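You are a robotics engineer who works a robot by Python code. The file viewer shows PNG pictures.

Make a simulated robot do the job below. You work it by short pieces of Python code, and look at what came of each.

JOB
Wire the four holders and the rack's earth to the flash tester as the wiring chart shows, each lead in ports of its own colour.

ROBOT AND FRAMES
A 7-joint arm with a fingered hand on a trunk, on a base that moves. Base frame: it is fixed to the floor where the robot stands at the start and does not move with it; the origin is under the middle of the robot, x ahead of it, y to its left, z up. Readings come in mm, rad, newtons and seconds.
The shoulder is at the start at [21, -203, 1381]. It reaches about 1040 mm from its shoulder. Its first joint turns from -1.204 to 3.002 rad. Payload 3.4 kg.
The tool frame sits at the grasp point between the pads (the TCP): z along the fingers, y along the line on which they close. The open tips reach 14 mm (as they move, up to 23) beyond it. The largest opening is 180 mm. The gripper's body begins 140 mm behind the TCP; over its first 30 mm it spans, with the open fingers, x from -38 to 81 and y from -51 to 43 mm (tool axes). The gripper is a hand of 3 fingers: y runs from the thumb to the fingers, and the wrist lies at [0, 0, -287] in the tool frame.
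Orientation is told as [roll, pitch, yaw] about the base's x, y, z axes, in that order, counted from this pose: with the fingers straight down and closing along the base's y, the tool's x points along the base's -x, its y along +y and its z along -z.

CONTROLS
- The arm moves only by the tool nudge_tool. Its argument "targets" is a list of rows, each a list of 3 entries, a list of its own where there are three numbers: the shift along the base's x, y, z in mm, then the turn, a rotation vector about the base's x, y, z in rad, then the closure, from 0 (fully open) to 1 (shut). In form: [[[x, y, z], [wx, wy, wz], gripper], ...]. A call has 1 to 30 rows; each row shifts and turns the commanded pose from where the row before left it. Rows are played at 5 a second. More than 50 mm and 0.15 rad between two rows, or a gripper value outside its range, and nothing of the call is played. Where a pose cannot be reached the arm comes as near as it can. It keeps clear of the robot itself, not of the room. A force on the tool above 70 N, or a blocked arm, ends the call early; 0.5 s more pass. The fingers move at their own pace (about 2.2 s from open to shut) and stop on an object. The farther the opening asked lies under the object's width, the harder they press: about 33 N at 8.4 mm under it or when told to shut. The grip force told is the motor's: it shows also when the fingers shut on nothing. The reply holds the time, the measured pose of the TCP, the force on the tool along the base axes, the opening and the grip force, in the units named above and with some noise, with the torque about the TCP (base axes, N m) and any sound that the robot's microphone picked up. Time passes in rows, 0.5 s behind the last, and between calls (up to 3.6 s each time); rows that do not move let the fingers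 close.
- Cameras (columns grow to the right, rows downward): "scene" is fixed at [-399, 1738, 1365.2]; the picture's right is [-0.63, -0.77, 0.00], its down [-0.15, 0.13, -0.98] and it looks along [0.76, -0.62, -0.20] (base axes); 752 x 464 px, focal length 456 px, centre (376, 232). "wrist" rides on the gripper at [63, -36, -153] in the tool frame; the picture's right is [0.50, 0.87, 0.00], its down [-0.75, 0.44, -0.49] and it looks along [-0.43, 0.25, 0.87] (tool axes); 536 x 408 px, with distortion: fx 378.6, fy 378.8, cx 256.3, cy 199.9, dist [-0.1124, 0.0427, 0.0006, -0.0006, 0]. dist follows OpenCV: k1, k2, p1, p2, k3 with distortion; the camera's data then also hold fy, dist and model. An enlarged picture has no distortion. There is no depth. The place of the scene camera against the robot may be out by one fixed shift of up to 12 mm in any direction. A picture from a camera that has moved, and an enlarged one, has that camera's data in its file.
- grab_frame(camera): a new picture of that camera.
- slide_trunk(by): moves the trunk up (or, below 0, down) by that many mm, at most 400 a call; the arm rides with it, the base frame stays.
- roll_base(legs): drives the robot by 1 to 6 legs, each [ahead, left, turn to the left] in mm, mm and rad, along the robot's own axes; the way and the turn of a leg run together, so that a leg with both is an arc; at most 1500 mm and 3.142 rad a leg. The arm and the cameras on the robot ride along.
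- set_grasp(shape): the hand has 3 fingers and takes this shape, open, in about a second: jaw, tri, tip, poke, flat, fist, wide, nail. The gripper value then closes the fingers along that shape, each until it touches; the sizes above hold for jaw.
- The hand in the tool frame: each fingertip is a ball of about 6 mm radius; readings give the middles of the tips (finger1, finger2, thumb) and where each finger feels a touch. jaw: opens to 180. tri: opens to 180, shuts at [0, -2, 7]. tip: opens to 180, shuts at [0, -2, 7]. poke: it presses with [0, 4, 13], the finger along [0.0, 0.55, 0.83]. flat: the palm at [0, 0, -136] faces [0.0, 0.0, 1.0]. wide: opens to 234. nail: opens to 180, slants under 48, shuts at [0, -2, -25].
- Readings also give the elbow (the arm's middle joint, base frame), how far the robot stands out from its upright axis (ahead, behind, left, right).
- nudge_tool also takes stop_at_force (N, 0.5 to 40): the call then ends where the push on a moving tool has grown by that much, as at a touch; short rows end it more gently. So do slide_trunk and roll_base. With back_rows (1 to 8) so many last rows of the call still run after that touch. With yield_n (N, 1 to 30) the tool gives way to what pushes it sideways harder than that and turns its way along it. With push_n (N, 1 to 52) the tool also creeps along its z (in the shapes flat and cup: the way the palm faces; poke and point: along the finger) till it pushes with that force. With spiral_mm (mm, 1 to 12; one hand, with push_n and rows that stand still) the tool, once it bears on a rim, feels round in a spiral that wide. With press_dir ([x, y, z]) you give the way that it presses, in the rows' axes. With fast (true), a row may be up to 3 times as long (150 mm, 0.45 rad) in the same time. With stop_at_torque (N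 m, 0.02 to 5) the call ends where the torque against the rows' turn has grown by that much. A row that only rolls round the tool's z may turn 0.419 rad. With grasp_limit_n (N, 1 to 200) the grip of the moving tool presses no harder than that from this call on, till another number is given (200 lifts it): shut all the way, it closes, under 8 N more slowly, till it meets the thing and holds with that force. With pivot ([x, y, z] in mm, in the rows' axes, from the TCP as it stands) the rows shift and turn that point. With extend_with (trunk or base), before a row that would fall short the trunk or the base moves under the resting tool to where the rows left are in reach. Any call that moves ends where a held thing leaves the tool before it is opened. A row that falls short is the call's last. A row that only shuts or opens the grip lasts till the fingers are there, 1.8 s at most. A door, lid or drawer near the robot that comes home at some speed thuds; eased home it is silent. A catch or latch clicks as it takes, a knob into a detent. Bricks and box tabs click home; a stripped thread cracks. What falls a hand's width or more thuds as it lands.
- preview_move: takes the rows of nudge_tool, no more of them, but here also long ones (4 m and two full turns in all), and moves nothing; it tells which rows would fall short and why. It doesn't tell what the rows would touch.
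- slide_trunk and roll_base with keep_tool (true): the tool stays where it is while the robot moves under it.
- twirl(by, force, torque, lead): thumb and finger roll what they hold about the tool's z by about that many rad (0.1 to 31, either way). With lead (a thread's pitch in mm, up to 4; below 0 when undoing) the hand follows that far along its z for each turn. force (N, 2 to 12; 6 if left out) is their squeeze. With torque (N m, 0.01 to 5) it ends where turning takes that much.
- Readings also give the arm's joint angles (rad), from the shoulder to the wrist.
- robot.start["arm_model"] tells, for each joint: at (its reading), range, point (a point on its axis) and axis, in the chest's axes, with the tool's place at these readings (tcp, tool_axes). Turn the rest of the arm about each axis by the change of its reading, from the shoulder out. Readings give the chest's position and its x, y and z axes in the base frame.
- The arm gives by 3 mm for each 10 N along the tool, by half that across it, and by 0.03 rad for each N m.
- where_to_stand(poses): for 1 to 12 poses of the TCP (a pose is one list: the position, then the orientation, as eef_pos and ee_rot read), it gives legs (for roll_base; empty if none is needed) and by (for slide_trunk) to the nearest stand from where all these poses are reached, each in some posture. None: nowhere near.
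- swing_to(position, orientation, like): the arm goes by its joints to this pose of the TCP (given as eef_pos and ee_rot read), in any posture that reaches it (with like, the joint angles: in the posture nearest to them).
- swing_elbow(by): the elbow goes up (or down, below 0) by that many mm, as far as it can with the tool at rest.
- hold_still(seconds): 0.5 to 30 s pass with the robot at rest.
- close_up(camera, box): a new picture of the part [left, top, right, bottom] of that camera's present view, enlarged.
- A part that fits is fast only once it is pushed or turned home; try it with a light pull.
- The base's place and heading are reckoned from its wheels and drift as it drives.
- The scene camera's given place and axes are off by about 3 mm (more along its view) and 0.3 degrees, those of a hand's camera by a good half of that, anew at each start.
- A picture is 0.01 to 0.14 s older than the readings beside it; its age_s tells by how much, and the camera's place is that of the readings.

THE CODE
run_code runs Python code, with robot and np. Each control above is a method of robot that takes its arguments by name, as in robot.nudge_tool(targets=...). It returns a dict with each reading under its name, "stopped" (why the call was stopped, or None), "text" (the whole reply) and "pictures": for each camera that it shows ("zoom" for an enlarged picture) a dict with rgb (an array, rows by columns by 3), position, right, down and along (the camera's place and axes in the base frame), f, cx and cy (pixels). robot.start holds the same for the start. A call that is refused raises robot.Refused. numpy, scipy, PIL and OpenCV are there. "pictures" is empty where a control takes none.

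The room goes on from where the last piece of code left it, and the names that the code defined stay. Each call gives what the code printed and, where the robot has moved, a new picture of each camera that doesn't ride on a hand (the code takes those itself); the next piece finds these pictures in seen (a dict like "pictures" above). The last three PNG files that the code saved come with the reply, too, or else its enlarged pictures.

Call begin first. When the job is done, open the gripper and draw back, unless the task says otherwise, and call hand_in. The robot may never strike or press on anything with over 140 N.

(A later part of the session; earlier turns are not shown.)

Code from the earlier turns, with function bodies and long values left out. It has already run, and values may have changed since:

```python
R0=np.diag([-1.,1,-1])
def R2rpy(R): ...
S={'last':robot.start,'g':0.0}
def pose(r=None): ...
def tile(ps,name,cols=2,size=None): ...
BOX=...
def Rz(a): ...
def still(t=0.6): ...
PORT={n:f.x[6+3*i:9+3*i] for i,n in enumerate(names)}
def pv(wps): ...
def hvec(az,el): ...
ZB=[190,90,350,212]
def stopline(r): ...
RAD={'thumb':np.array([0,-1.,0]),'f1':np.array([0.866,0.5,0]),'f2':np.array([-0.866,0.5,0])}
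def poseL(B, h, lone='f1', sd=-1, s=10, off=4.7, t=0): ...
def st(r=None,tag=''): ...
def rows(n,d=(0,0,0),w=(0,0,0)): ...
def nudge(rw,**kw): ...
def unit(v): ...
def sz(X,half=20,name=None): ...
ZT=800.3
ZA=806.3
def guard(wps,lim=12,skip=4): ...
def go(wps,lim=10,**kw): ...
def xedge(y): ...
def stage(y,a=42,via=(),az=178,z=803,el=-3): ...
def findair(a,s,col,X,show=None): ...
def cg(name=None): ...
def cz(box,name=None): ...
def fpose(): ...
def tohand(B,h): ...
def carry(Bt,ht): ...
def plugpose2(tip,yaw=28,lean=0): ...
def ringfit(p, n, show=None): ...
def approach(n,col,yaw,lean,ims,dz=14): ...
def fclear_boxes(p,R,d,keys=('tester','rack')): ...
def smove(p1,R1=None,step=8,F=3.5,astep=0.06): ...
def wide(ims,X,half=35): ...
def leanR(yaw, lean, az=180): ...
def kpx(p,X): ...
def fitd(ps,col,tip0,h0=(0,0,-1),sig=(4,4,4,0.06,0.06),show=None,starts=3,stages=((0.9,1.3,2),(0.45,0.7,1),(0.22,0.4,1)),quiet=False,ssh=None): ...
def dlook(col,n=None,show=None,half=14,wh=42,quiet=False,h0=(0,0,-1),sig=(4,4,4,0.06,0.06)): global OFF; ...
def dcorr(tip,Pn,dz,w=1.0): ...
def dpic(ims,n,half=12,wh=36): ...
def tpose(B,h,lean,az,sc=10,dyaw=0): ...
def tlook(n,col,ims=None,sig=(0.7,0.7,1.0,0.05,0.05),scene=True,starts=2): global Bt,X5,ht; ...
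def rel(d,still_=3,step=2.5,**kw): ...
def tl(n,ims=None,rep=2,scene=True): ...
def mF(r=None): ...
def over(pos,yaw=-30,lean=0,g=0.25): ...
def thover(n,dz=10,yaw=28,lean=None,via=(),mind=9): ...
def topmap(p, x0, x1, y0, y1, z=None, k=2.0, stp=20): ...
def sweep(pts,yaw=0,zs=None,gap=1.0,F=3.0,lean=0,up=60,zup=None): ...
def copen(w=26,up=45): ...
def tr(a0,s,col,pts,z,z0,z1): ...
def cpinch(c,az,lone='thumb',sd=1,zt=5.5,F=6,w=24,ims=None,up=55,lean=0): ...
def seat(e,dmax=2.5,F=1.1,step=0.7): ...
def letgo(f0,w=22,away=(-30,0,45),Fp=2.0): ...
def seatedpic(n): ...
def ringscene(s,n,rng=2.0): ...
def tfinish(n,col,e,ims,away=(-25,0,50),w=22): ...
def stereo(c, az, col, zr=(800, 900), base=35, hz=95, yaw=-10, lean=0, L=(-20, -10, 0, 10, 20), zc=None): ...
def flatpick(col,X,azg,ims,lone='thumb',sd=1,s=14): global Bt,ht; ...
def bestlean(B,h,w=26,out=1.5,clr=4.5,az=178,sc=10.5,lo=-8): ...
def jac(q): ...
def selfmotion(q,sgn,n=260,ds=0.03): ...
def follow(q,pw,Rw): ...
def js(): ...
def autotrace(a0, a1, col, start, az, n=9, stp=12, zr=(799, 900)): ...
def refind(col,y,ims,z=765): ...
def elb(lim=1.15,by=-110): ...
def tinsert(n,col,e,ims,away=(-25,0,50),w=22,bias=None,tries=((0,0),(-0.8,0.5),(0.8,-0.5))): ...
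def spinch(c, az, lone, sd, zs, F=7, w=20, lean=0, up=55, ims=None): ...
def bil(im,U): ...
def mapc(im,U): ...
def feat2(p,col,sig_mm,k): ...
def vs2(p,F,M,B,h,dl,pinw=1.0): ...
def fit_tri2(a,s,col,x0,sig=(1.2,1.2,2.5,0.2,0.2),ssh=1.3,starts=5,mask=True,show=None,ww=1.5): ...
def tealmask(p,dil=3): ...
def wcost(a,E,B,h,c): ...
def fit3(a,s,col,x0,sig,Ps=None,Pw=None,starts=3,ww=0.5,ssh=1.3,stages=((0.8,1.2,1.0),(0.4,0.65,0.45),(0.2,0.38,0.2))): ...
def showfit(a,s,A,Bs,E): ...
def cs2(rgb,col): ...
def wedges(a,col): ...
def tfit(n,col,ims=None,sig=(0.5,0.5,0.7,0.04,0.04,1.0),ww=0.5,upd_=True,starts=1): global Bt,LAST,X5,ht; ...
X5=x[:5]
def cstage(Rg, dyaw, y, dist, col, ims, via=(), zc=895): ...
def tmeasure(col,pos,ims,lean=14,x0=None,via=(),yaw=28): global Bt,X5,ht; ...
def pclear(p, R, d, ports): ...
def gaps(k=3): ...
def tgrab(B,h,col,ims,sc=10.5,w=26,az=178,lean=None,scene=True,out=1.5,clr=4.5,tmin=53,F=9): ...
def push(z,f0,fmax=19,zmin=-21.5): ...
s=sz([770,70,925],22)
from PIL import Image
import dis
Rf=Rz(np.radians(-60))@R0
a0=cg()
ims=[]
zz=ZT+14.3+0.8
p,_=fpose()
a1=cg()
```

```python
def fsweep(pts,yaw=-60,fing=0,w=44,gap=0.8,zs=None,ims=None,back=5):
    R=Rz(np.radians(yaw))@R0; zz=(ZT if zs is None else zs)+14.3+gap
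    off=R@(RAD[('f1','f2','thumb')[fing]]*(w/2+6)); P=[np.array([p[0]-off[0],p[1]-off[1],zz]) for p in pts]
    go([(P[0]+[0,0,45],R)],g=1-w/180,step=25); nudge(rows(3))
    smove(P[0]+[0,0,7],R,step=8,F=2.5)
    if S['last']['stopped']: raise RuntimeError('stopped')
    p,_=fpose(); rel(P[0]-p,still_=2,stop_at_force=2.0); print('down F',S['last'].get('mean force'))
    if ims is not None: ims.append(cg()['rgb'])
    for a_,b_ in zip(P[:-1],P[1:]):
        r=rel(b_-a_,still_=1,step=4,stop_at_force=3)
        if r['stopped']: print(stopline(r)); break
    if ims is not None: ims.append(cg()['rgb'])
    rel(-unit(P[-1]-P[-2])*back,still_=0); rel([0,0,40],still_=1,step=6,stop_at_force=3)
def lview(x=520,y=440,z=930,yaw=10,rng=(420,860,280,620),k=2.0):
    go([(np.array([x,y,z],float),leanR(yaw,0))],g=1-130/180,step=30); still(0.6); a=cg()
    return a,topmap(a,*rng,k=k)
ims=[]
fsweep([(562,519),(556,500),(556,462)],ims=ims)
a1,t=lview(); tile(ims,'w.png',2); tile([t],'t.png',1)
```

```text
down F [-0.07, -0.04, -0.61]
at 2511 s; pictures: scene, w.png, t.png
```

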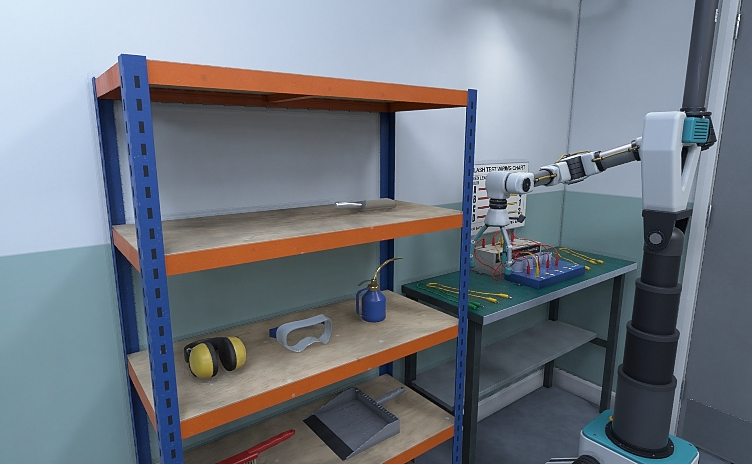

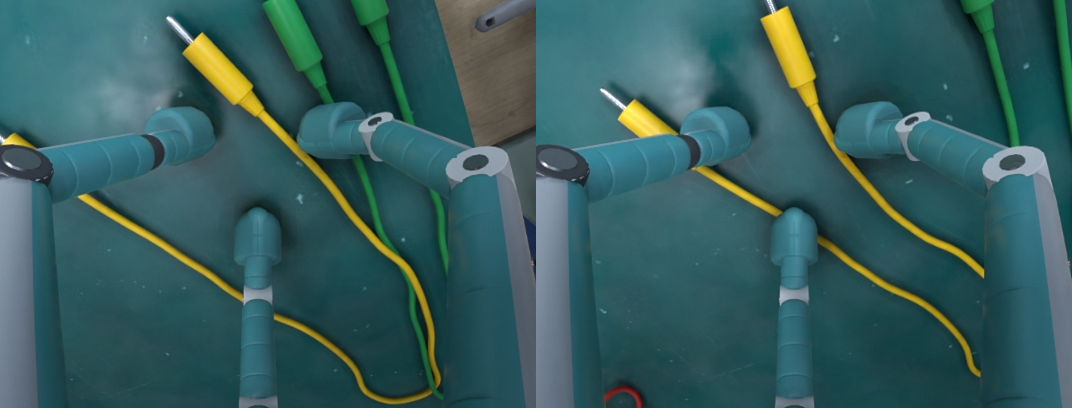

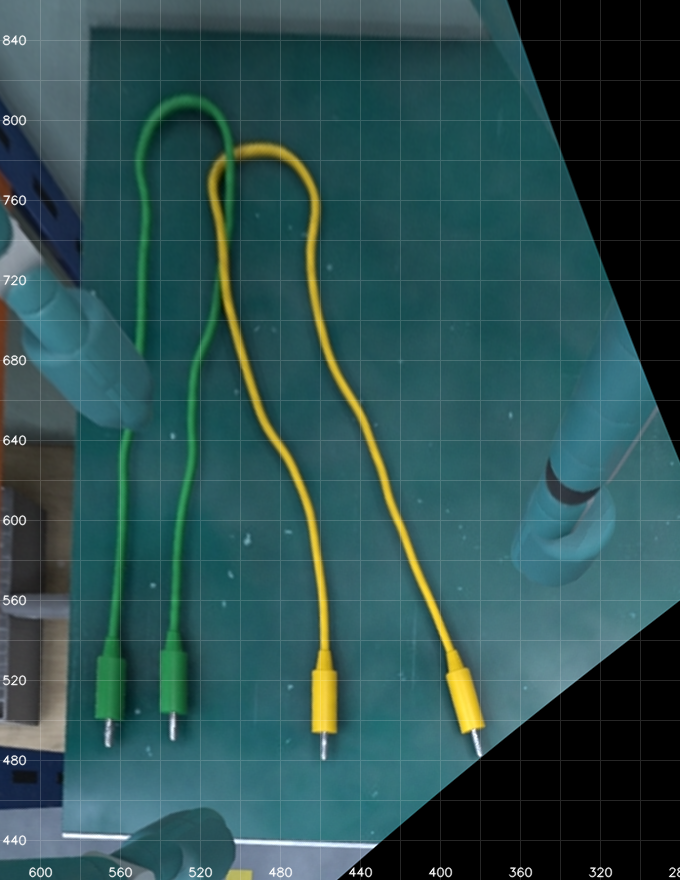

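```python
ims=[]
fsweep([(548,472),(545,450),(545,422)],ims=None)
fsweep([(566,547),(558,525),(552,462)],ims=ims)
a1,t=lview(); tile(ims,'w.png',2); tile([t],'t.png',1)
```

```text
down F [0.25, -0.08, -0.66]
down F [0.28, -0.49, -0.12]
at 2545 s; pictures: scene, w.png, t.png
```

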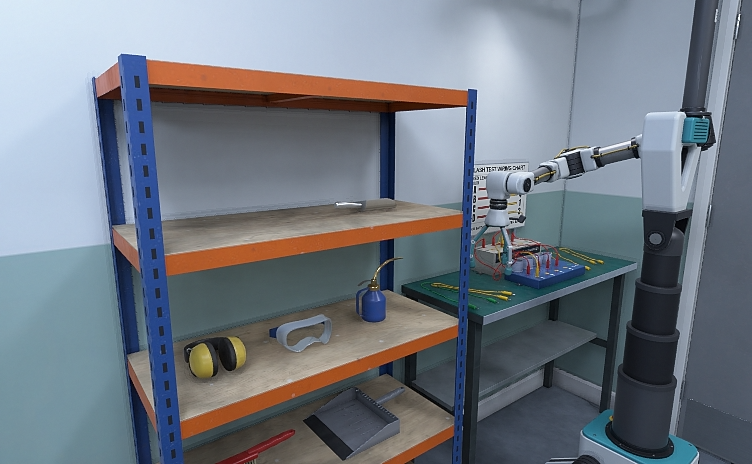

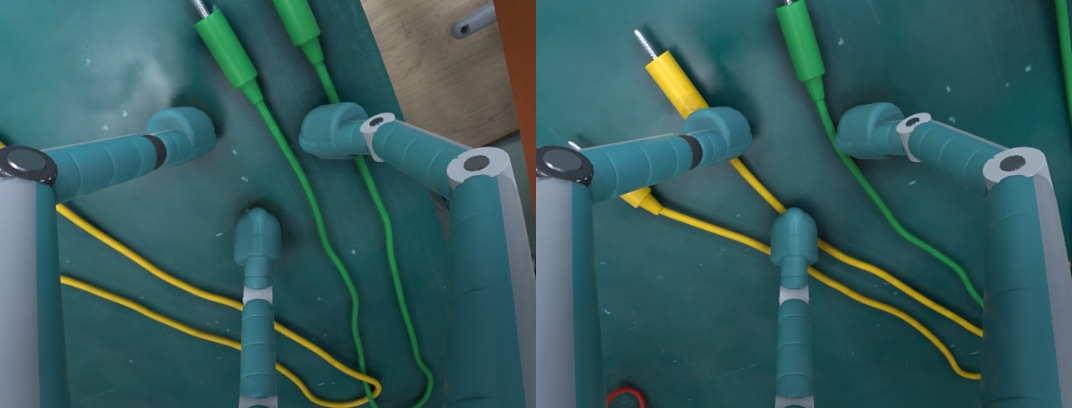

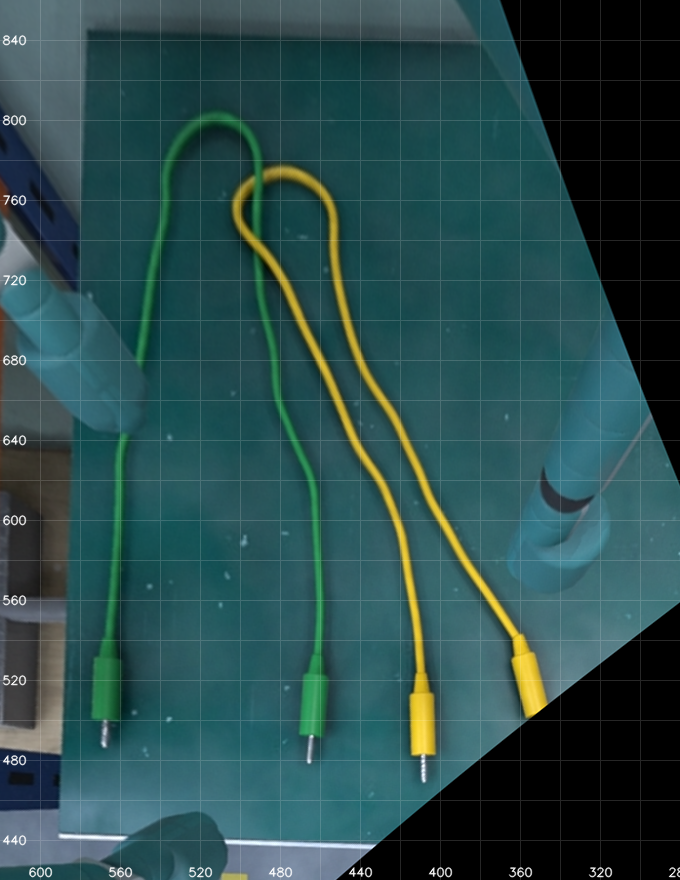

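```python
def flatmove(dxy,dyaw=0,up=40,wopen=28):
    p0,Ra=pose(); R1=Rz(np.radians(dyaw))@Ra; d=np.array([dxy[0],dxy[1],0.])
    wps=[(p0+[0,0,up],Ra),(p0+d+[0,0,up],R1),(np.r_[(p0+d)[:2],ZT+14.3+2.5],R1)]
    t=pv(wps); g=guard(wps); print(g)
    if 'short' in t or g[0]<10: raise RuntimeError((t,g))
    for w_ in wps:
        smove(*w_,step=8,F=2.5)
        if S['last']['stopped'] and w_ is not wps[-1]: raise RuntimeError('stopped')
    print('w',S['last']['width'])
    copen(w=wopen,up=45)
ims=[]
B,h=flatpick('y',(499,409),180,ims,lone='f1',sd=-1)
print(B,h)
flatmove((8,94),dyaw=-5,up=40)
a1,t=lview(); tile(ims,'w.png',2); tile([t],'t.png',1)
```

```text
fit B [512.5   407.143 806.3  ] az -178.2 el -0.0 [(289, 0.04)]
fit B [511.212 406.571 806.3  ] az -178.2 el -0.0 [(212, 0.09)]
fit B [512.179 407.232 806.301] az -178.3 el -0.0 [(317, 0.08)]
pressed [500.1, 402.2, 815.0] mF [0.28, -0.08, 1.73] w 29.3 gf 0.2 tips [[18.2, 9.7, 6.6], [-18.0, 10.5, 6.8], [-0.1, -19.4, 7.2]] touch [[17.7, 9.7, 14.3], [-16.2, 11.7, 14.3], [3.0, -22.2, 13.1]] []
fit B [512.533 407.279 806.301] az -178.2 el -0.0 [(339, 0.1)]
pinch pt in hand [3.528 1.441 7.237]
shut [500.4, 403.0, 814.6] mF [1.69, -1.1, 3.69] w 13.7 gf 7.7 tips [[16.5, 8.7, 7.1], [-7.2, 3.5, 8.0], [0.3, -14.0, 6.4]] touch [[10.6, 6.3, 8.5], [-5.8, 4.6, 13.4], None] []
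[512.533 407.279 806.301] [-0.999 -0.032 -0.   ]
(45.63890877157007, 'shelf', array([508., 498., 817.]))
w 12.9
at 2577 s; pictures: scene, w.png, t.png
```

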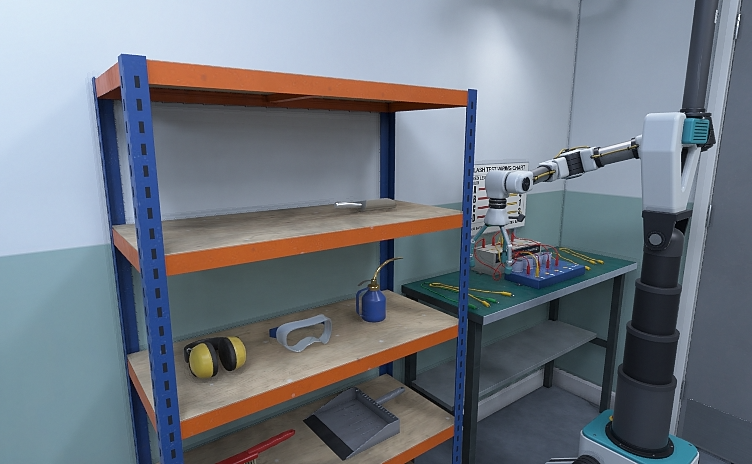

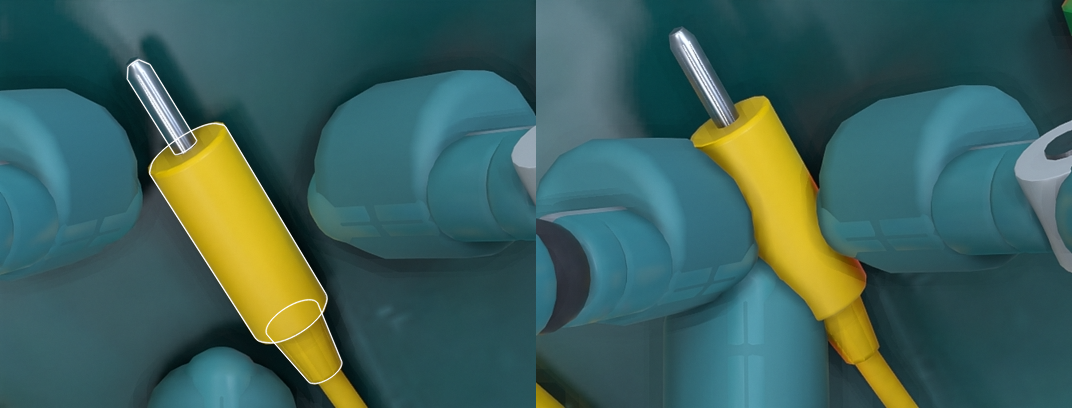

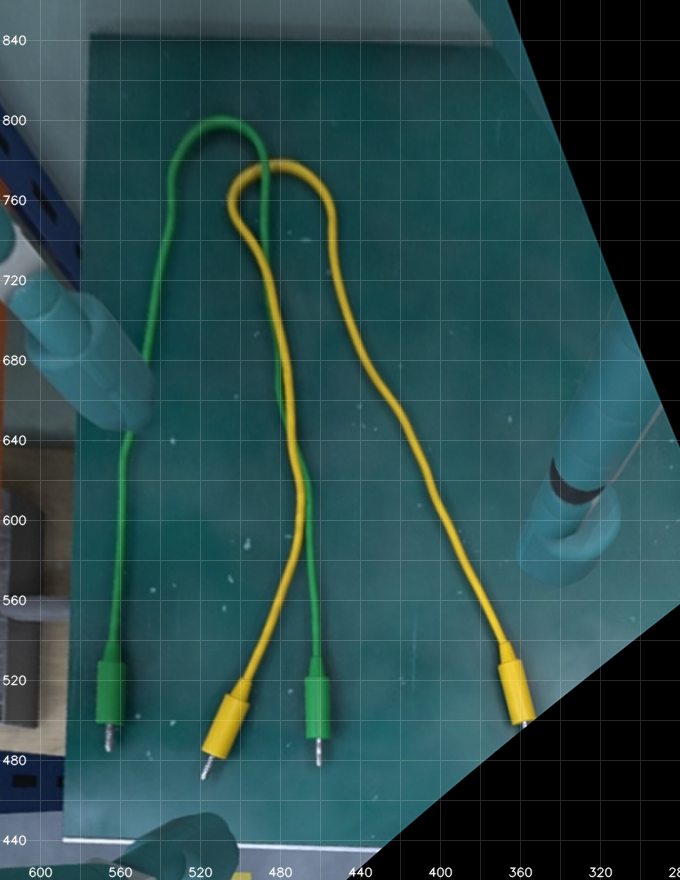

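```python
ims=[]
B,h=flatpick('g',(507,462),180,ims,lone='f1',sd=-1)
p0,Ra=pose(); smove(p0+[0,-35,12],Ra,step=8,F=2.5); smove(p0+[12,-35,60],Ra,step=8,F=2.5); nudge(rows(2)); ims.append(cg()['rgb'])
smove(p0+[20,40,70],Ra,step=8,F=2.5); nudge(rows(2)); ims.append(cg()['rgb']); print(S['last']['width'])
tile(ims,'w.png',2)
s=sz([640,490,820],60); Image.fromarray(s['rgb']).save('b.png')
```

```text
fit B [522.525 460.688 806.3  ] az -178.6 el 0.0 [(283, 0.05)]
fit B [521.424 461.012 806.3  ] az -178.4 el -0.0 [(210, 0.07)]
fit B [522.039 460.942 806.301] az -178.7 el -0.0 [(367, 0.14)]
pressed [509.1, 455.1, 815.2] mF [0.1, -0.12, 1.76] w 28.4 gf 0.1 tips [[17.0, 10.0, 7.0], [-18.1, 8.6, 7.4], [0.6, -20.8, 6.7]] touch [[16.9, 8.6, 15.1], [-18.1, 9.3, 14.8], None] []
fit B [522.213 462.28  806.301] az -178.6 el -0.0 [(344, 0.08)]
pinch pt in hand [3.865 2.685 8.38 ]
shut [508.7, 455.3, 814.1] mF [-0.53, 0.64, 2.96] w 7.7 gf 10.0 tips [[14.3, 8.3, 7.9], [-5.0, 2.5, 5.9], [0.4, -5.3, 6.2]] touch [[12.0, 7.0, 8.5], None, [1.1, -1.7, 5.8]] []
6.4
Traceback (most recent call last):
  File "code263", line 6, in <module>
    s=sz([640,490,820],60); Image.fromarray(s['rgb']).save('b.png')
  File "code47", line 19, in sz
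    u,v=proj(scorr(sc),X)[0]; return scorr(zoom('scene',[u-half,v-half*0.617,u+half,v+half*0.617],name))
             ~~~~~^^^^
  File "code47", line 15, in scorr
    q=corr(p,np.zeros(6),SD); q['position']=W(q['position']); R=Rz(REG[3])
                                            ~^^^^^^^^^^^^^^^
TypeError: 'Image' object is not callable
at 2602 s; pictures: scene, w.png
```

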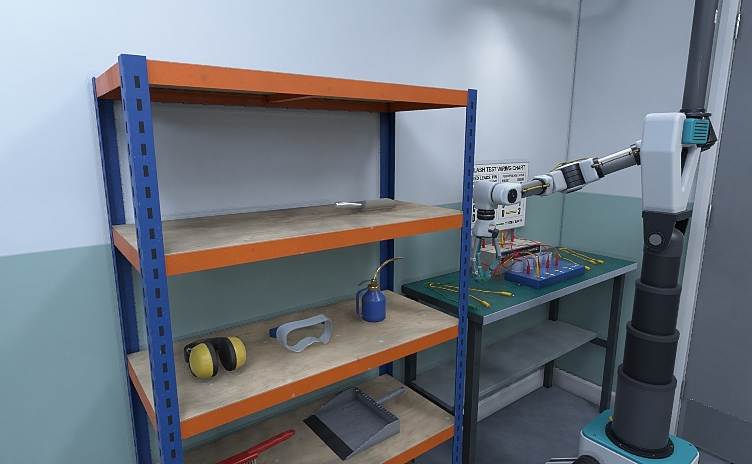

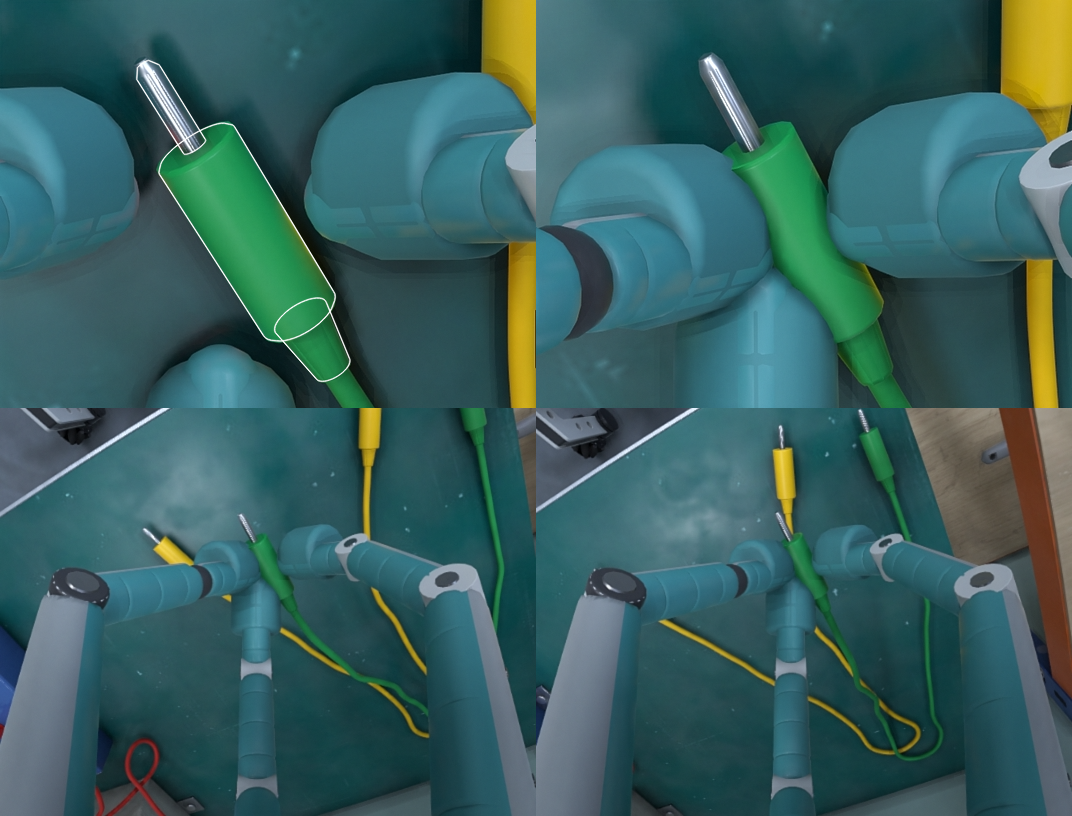

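```python
import linecache,re,types
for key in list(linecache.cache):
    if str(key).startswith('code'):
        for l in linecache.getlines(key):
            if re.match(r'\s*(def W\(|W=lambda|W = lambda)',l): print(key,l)
mine={'p','z','p1','p2','a','b','W','a0','a1','k','uv','T','Rv','y','w','x','lone','sd','pg','Rg','Rf','zz','d','r','t','B','h','p0','Ra','c','f','n','e','ok','f0','ims','s','l','key'}
def gl(code):
    out=set(i.argval for i in dis.get_instructions(code) if i.opname=='LOAD_GLOBAL')
    for c_ in code.co_consts:
        if isinstance(c_,types.CodeType): out|=gl(c_)
    return out
for nm,v in list(globals().items()):
    if isinstance(v,types.FunctionType) and v.__code__.co_filename.startswith('code'):
        u_=gl(v.__code__)&mine
        if u_: print(nm,u_)
```

```text
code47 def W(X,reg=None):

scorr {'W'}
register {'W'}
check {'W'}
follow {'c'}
at 2602 s; pictures: none, as the robot has not moved
```

```python
L_=linecache.getlines('code47'); i0=[i for i,l in enumerate(L_) if l.startswith('def W(')][0]; i1=i0+1
while L_[i1].startswith(' '): i1+=1
src=''.join(L_[i0:i1]); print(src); exec(src)
s=sz([640,490,820],60); Image.fromarray(s['rgb']).save('b.png')
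print(pose()[0],S['last']['width'])
```

```text
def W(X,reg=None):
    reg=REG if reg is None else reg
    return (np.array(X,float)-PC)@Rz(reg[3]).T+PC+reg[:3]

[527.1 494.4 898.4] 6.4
at 2602 s; pictures: b.png
```

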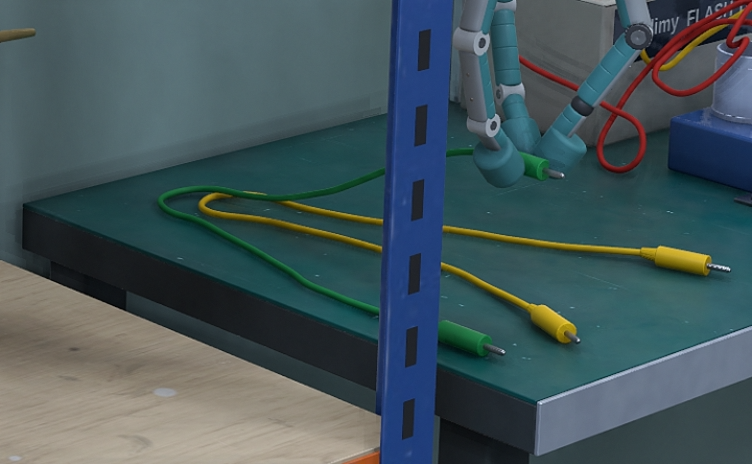

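```python
flatmove((5,33),up=0,wopen=24)
a1,t=lview(); tile([t],'t.png',1)
```

```text
(19.00887563156516, 'shelf', array([532., 527., 817.]))
w 7.3
at 2618 s; pictures: scene, t.png
```

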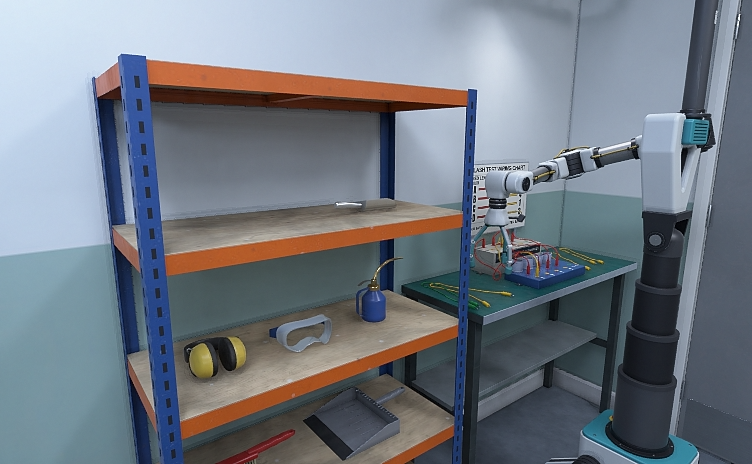

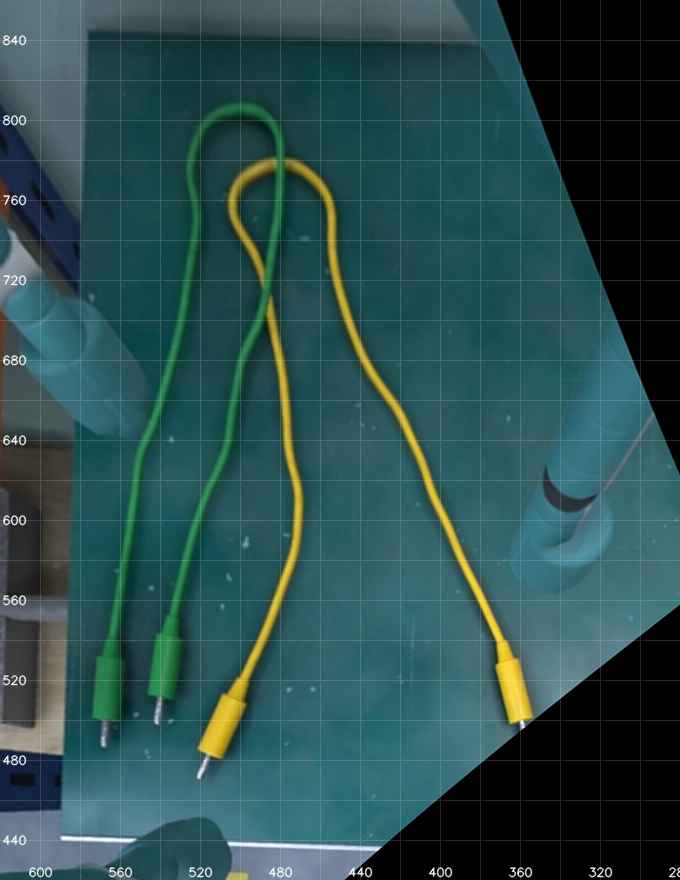

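```python
ims=[]
B,h=flatpick('y',(516,363),193,ims,lone='thumb',sd=1)
a,s=stage(305,a=43)
B,h=findair(a,s,'y',[xedge(305)-30,305,760],ims)
print(B,h,xedge(B[1])-B[0])
tile(ims,'w.png',2)
```

```text
fit B [528.966 366.256 806.3  ] az -166.0 el -0.0 [(287, 0.08)]
fit B [528.241 365.734 806.3  ] az -165.9 el -0.0 [(213, 0.11)]
fit B [530.187 367.379 806.301] az -165.9 el -0.0 [(312, 0.09)]
pressed [517.9, 369.1, 814.5] mF [0.08, -0.2, 2.63] w 28.2 gf 0.1 tips [[17.1, 10.4, 7.3], [-16.6, 10.2, 7.0], [0.1, -20.8, 7.1]] touch [[17.2, 10.1, 15.2], [-16.6, 11.4, 15.0], None] []
fit B [529.773 366.962 806.301] az -165.9 el -0.0 [(343, 0.07)]
pinch pt in hand [ 3.295 -5.915  7.657]
shut [517.0, 370.0, 814.4] mF [0.21, 0.62, 2.48] w 13.8 gf 10.4 tips [[5.2, 5.4, 5.8], [-8.8, 5.4, 5.5], [-0.4, -13.0, 7.0]] touch [[4.4, 1.0, 6.5], [-6.9, 3.1, 7.6], [0.7, -9.9, 7.2]] []
 [379.6, 312.4, 809.7] mF [0.4, -0.07, -0.09] w 13.9 gf 6.5 tips [[7.2, 4.3, 7.3], [-8.8, 5.2, 6.0], [0.4, -13.8, 6.9]] touch [[6.2, -0.3, 7.2], [-7.4, 0.8, 7.7], [0.4, -9.9, 7.3]] []
blob [397.561 314.469 746.239] [1.1369328002490675, 1.1369328002490633] [-0.357  0.004 -0.934]
fitw B [403.68  314.318 759.477] az 178.7 el -69.4 [(76, 0.14), (235, 0.06)]
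[403.68  314.318 759.477] [-0.352  0.008 -0.936] 29.757149942665933
at 2642 s; pictures: scene, w.png
```

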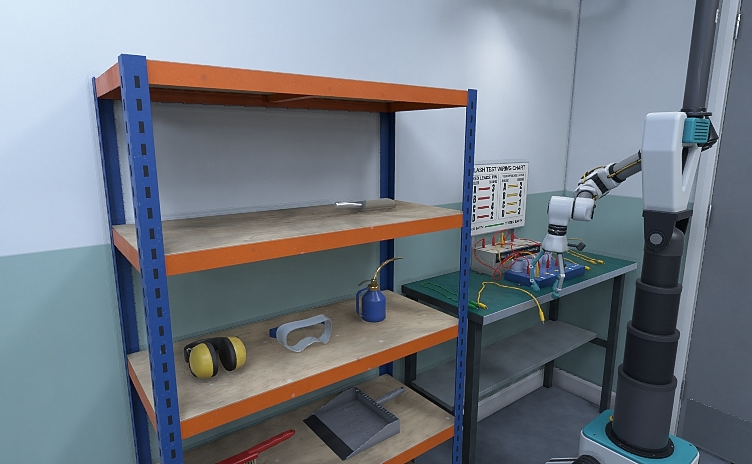

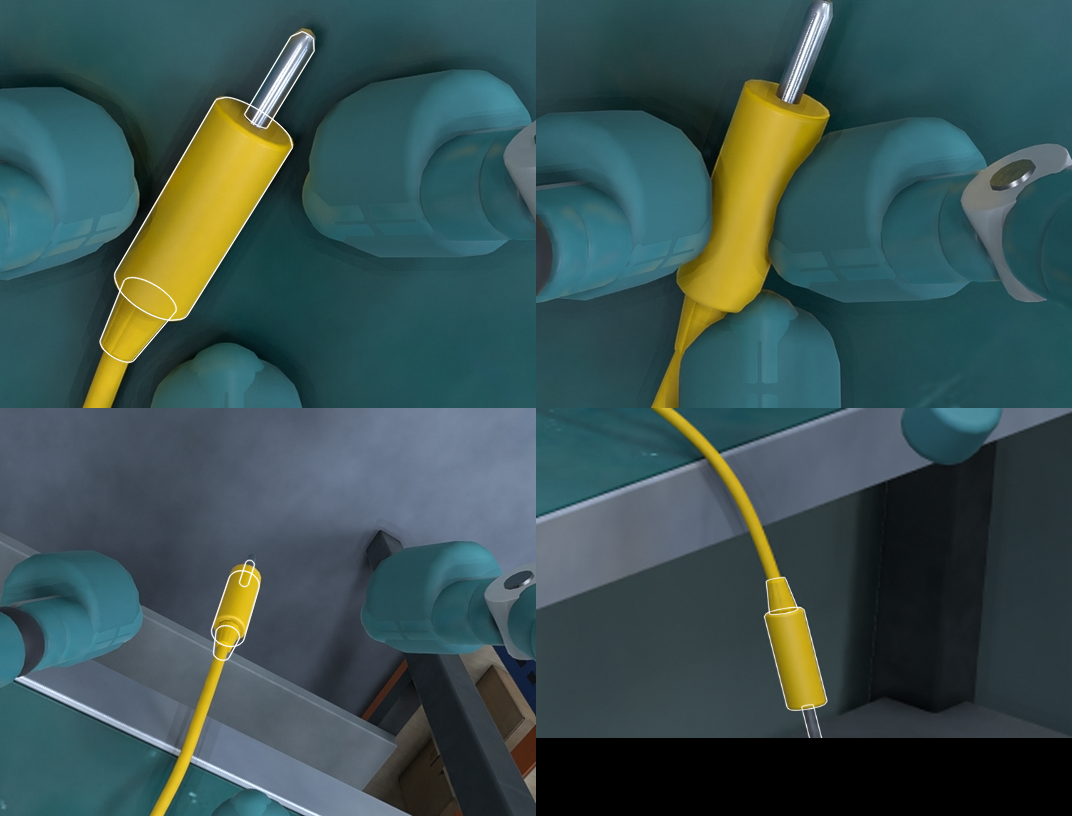

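```python
s=sz([520,420,800],70); Image.fromarray(s['rgb']).save('b.png')
ims=[]
lean=tgrab(B,h,'y',ims)
print(gaps(),pose()[0])
ims.append(cz(ZB)['rgb'])
tile(ims,'w.png',3)
```

```text
lean 1 t 68 clear 4.8
grip pt off [-0.  -0.2 -0.2] h [-0.35  0.02 -0.93]
  gaps [18.1 16.2 18.3] w 10.3
[17.8 16.4 18.3] [391.7 315.2 786.5]
at 2656 s; pictures: scene, b.png, w.png
```

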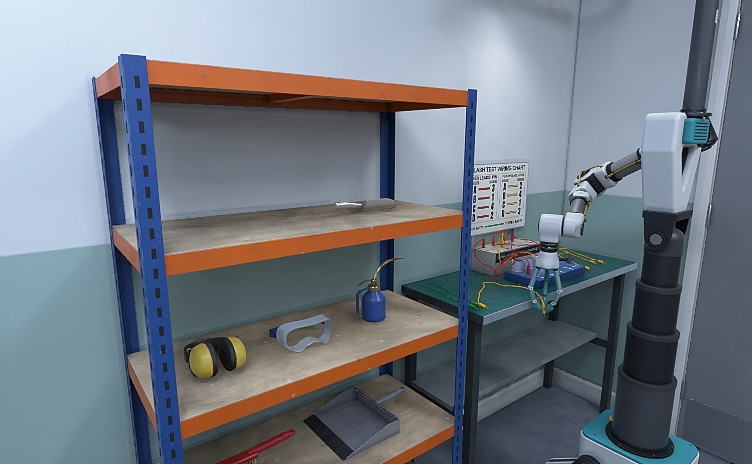

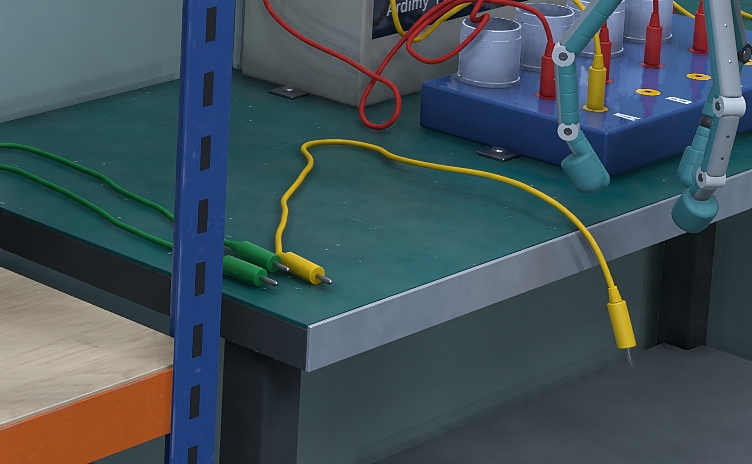

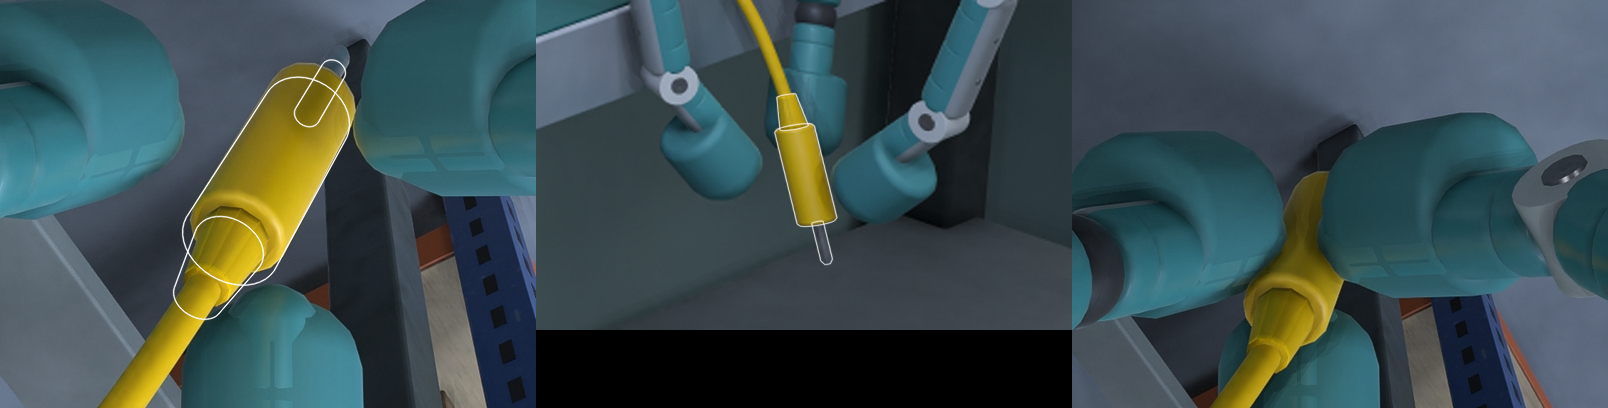

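```python
ims=[]; n='1y'
tmeasure('y',(712,180,975),ims,lean=10,via=[(480,300,940),(640,260,990)])
print(X5,gaps())
ims.append(cg()['rgb']); ims.append(sz([680,200,880],50)['rgb'])
tile(ims[:1],'w.png',1); tile(ims[1:],'t.png',2)
```

```text
fit3 c [-1.1  1.5] s 10.6 h [0.19  0.124 0.974] tip [ 5.1  5.5 38.1] sh [-0.1 -0.3] in 71/95 [-84, -84, -84]
[-1.054  1.53  10.555  0.195  0.127] [17.9 16.9 17.9]
at 2679 s; pictures: scene, w.png, t.png
```

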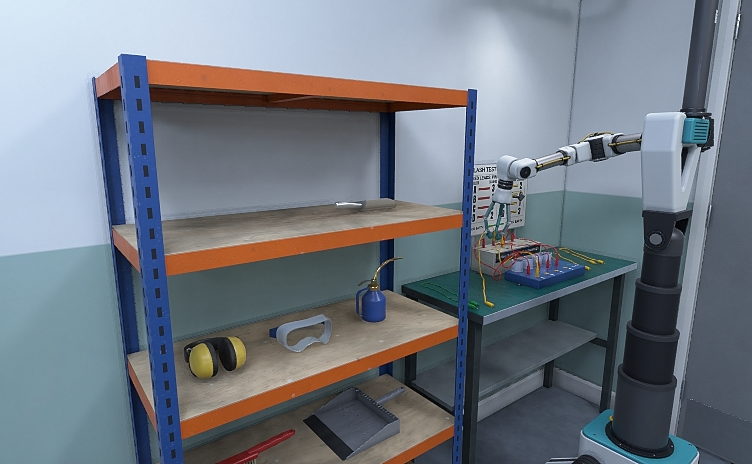

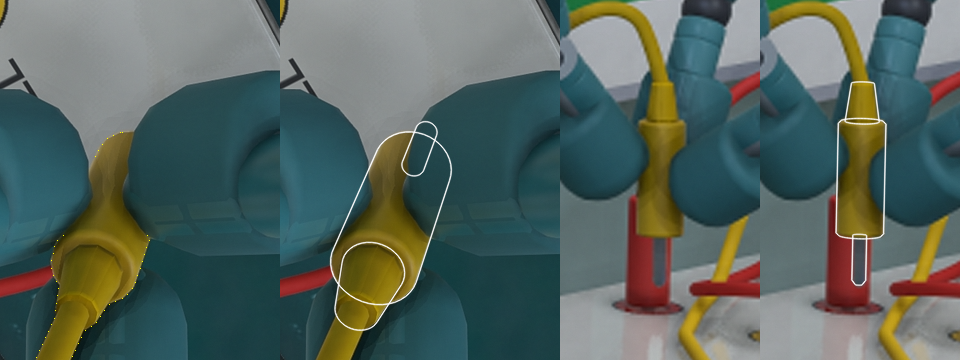

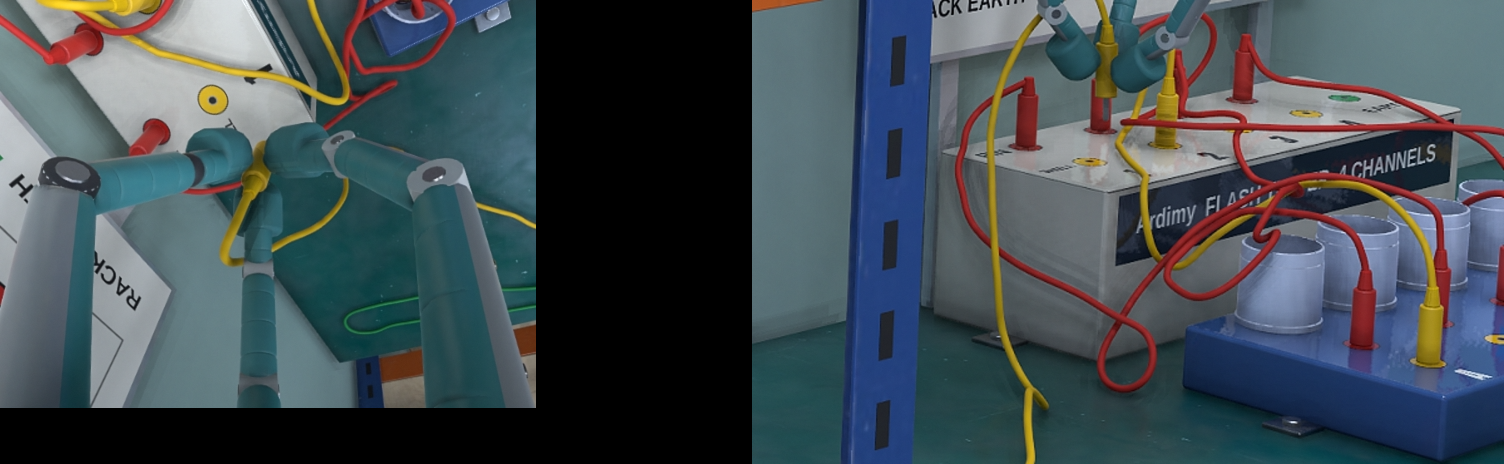

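```python
ims=[]
p1,R1=plugpose2(PORT[n]+[0,0,-13],28,0); print(pclear(p1,R1,11,['1r','2y','2r']),pclear(p1,R1,17,['1r','2y','2r']))
thover(n,dz=12,yaw=28)
e=tfit(n,'y',ims,upd_=True); print(gaps())
tile(ims,'w.png',1)
```

```text
{'1r': 27.7, '2y': 30.4, '2r': 43.9} {'1r': 26.6, '2y': 27.2, '2r': 38.8}
lean 0 (48.52331522796794, 'chart', array([737., 155., 953.])) {'tester': 6.7, 'rack': 104.5, 'holders': 82.6}
fit3 c [-0.4  1.3] s 10.9 h [0.18  0.128 0.975] tip [ 5.3  5.4 37.8] sh [-0.9 -0. ] in 58/143 [-78]
  err [ 0.61  2.55 13.6 ] (prior [ 1.12  3.03 12.52] ) h [ 0.007  0.01  -1.   ] ring 55 0.68 [-1.2 -0.7]
[18.9 17.1 17.7]
at 2684 s; pictures: scene, w.png
```

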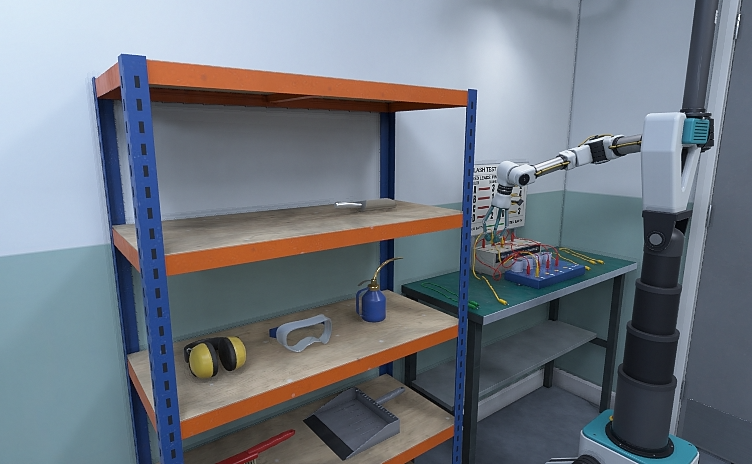

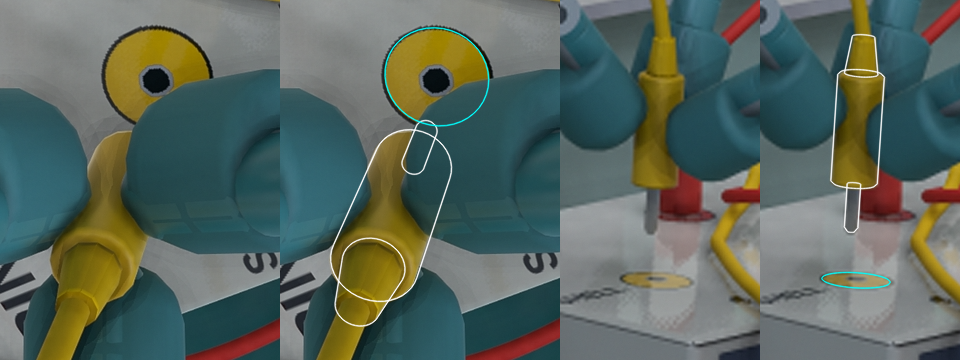

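```python
ims=[]
ok,f0=tinsert(n,'y',e,ims,away=(-25,0,55),w=22)
print(ok,f0,pose()[0])
tile(ims,'w.png',1)
tile([cg()['rgb'],sz([640,230,860],60)['rgb']],'t.png',2)
```

```text
fit3 c [-0.4  1.3] s 11.1 h [0.178 0.133 0.975] tip [ 5.3  5.6 37.6] sh [-1.2 -0. ] in 58/122 [-81]
  err [ 0.17 -0.46  2.59] (prior [ 0.71 -0.26  1.34] ) h [ 0.007  0.015 -1.   ] ring 33 0.63 [-1.9 -0.2]
  seat 1.0:0.1 0.3:-0.0 -0.4:0.4 -1.1:0.6 -1.8:0.3 -2.5:1.1 -3.2:2.1
fit3 c [-0.5  1.3] s 11.4 h [0.189 0.135 0.973] tip [ 5.5  5.6 37.2] sh [-0.9 -0. ] in 58/129 [-80]
  err [-0.02 -0.19 -2.28] (prior [ 0.64 -0.05 -3.53] ) h [-0.003  0.011 -1.   ] ring 33 0.59 [-0.9 -0. ]
  push -4:2.2 -5:3.5 -6:4.0 -7:3.9 -8:3.2 -9:4.4 -11:5.9 -12:6.5 -13:8.8 -15:9.6 -16:11.2 -17:12.1 -19:9.3 side [-0.5  0.1] SNAP
  pull [2.5, 1.9, -0.4, -1.0, -3.5] HELD
True [ 0.1   0.21 -0.24] [ 705.8  154.8 1012.7]
at 2724 s; pictures: scene, w.png, t.png
```

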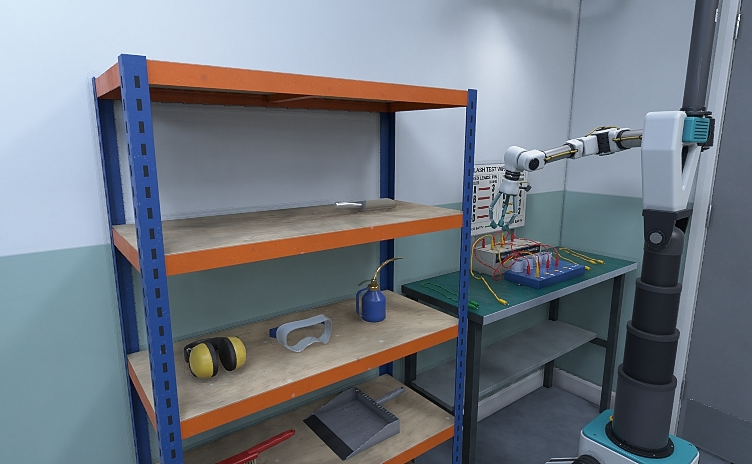

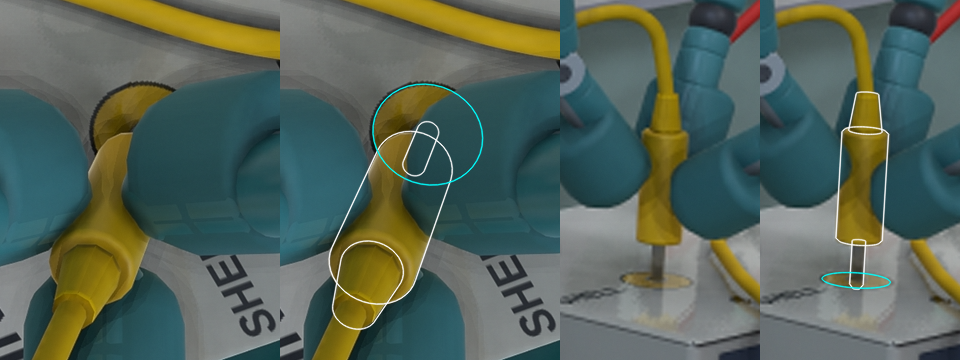

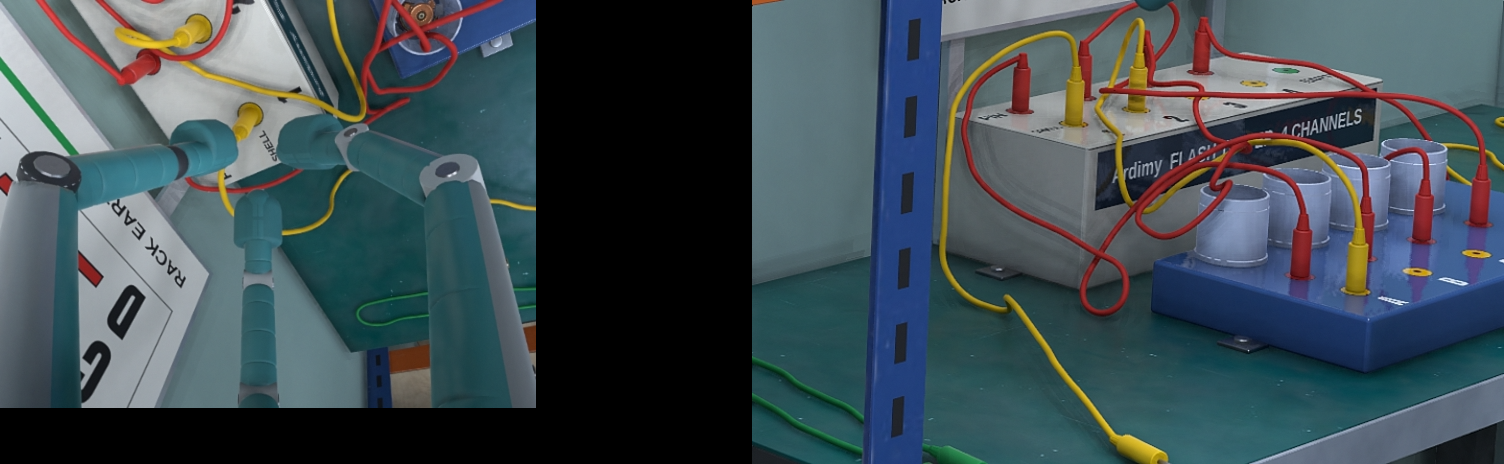

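```python
go([(np.array([660,220,1040.]),leanR(20,5)),(np.array([540,350,1000.]),leanR(10,0))],step=30)
a1,t=lview(470,390,930,rng=(400,860,180,620)); tile([t],'t.png',1)
```

```text
at 2729 s; pictures: scene, t.png
```

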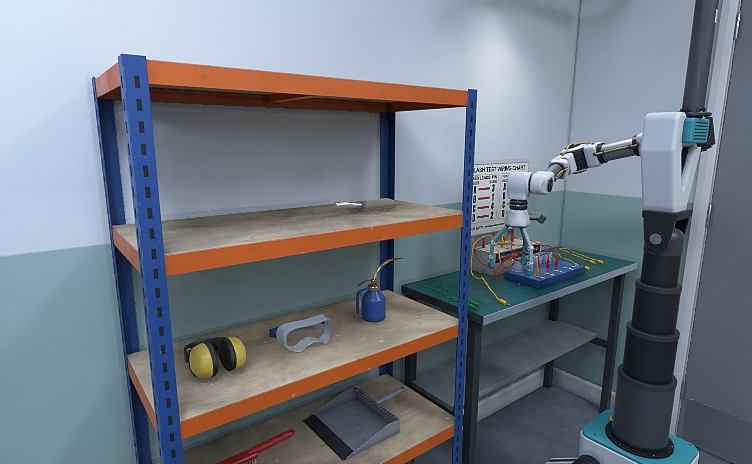

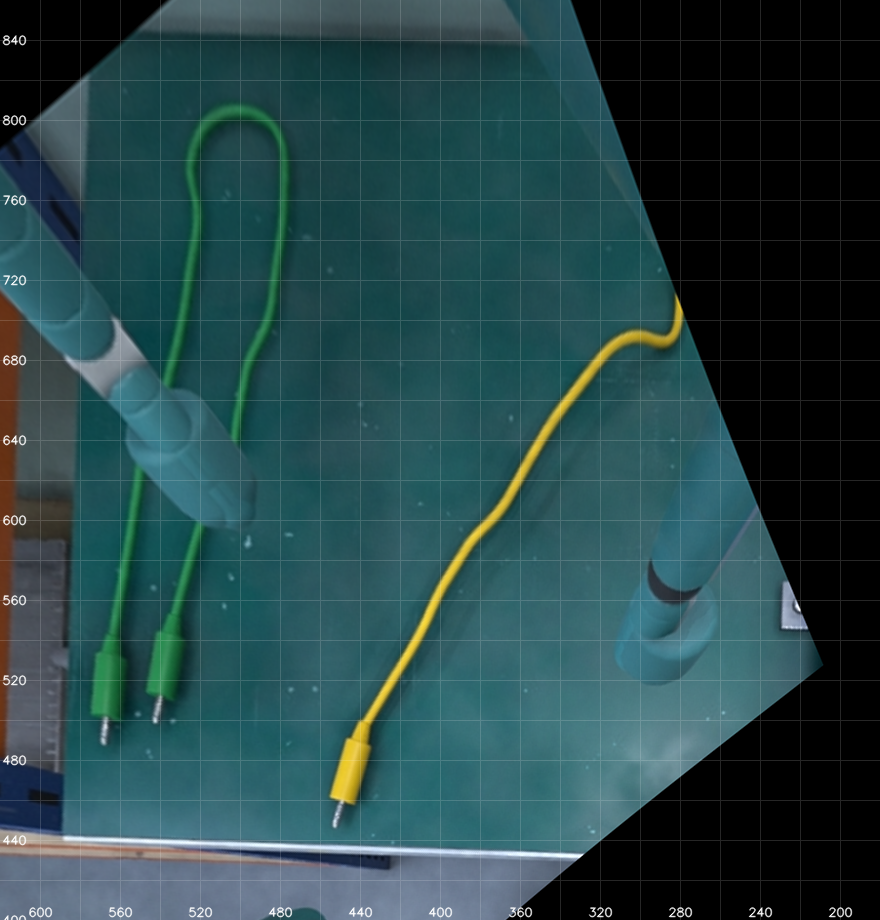

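```python
ims=[]
B,h=flatpick('y',(475,445),166,ims,lone='thumb',sd=1)
a,s=stage(315,a=43,via=[(np.array([470,380,840.]),pose()[1])])
B,h=findair(a,s,'y',[xedge(315)-30,315,760],ims)
print(B,h,xedge(B[1])-B[0])
tile(ims,'w.png',2)
```

```text
fit B [488.061 439.103 806.3  ] az 164.0 el -0.0 [(286, 0.04)]
fit B [489.364 439.524 806.3  ] az 163.9 el -0.0 [(213, 0.06)]
fit B [487.923 439.82  806.3  ] az 164.0 el -0.0 [(294, 0.05)]
pressed [475.1, 448.0, 814.3] mF [-0.28, 0.16, 1.31] w 28.9 gf 0.1 tips [[17.6, 9.5, 7.0], [-17.4, 10.4, 6.9], [0.2, -20.1, 6.8]] touch [[17.6, 8.2, 13.9], [-17.4, 8.6, 14.0], [-0.4, -22.4, 14.9]] []
fit B [488.953 439.554 806.301] az 163.8 el -0.0 [(333, 0.09)]
pinch pt in hand [-2.858 -4.555  9.307]
shut [474.5, 448.0, 814.3] mF [-0.24, 0.1, 3.1] w 13.4 gf 9.7 tips [[2.6, 4.4, 6.2], [-5.8, 5.0, 4.8], [-0.2, -15.3, 6.0]] touch [[0.2, 2.1, 6.7], [-5.0, 1.8, 6.0], [0.6, -11.3, 7.0]] []
 [375.4, 319.5, 811.3] mF [0.1, 0.33, 0.22] w 13.0 gf 9.9 tips [[3.3, 3.6, 5.9], [-6.0, 3.6, 4.5], [0.4, -15.0, 7.4]] touch [[0.3, 1.5, 6.5], None, [0.1, -11.7, 6.8]] []
blob [400.226 306.681 744.848] [1.2412405443730163, 1.2412405443729981] [-0.364  0.024 -0.931]
fitw B [406.639 306.13  758.019] az 176.2 el -69.0 [(74, 0.11), (234, 0.06)]
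[406.639 306.13  758.019] [-0.357  0.023 -0.934] 26.52034716387095
at 2755 s; pictures: scene, w.png
```

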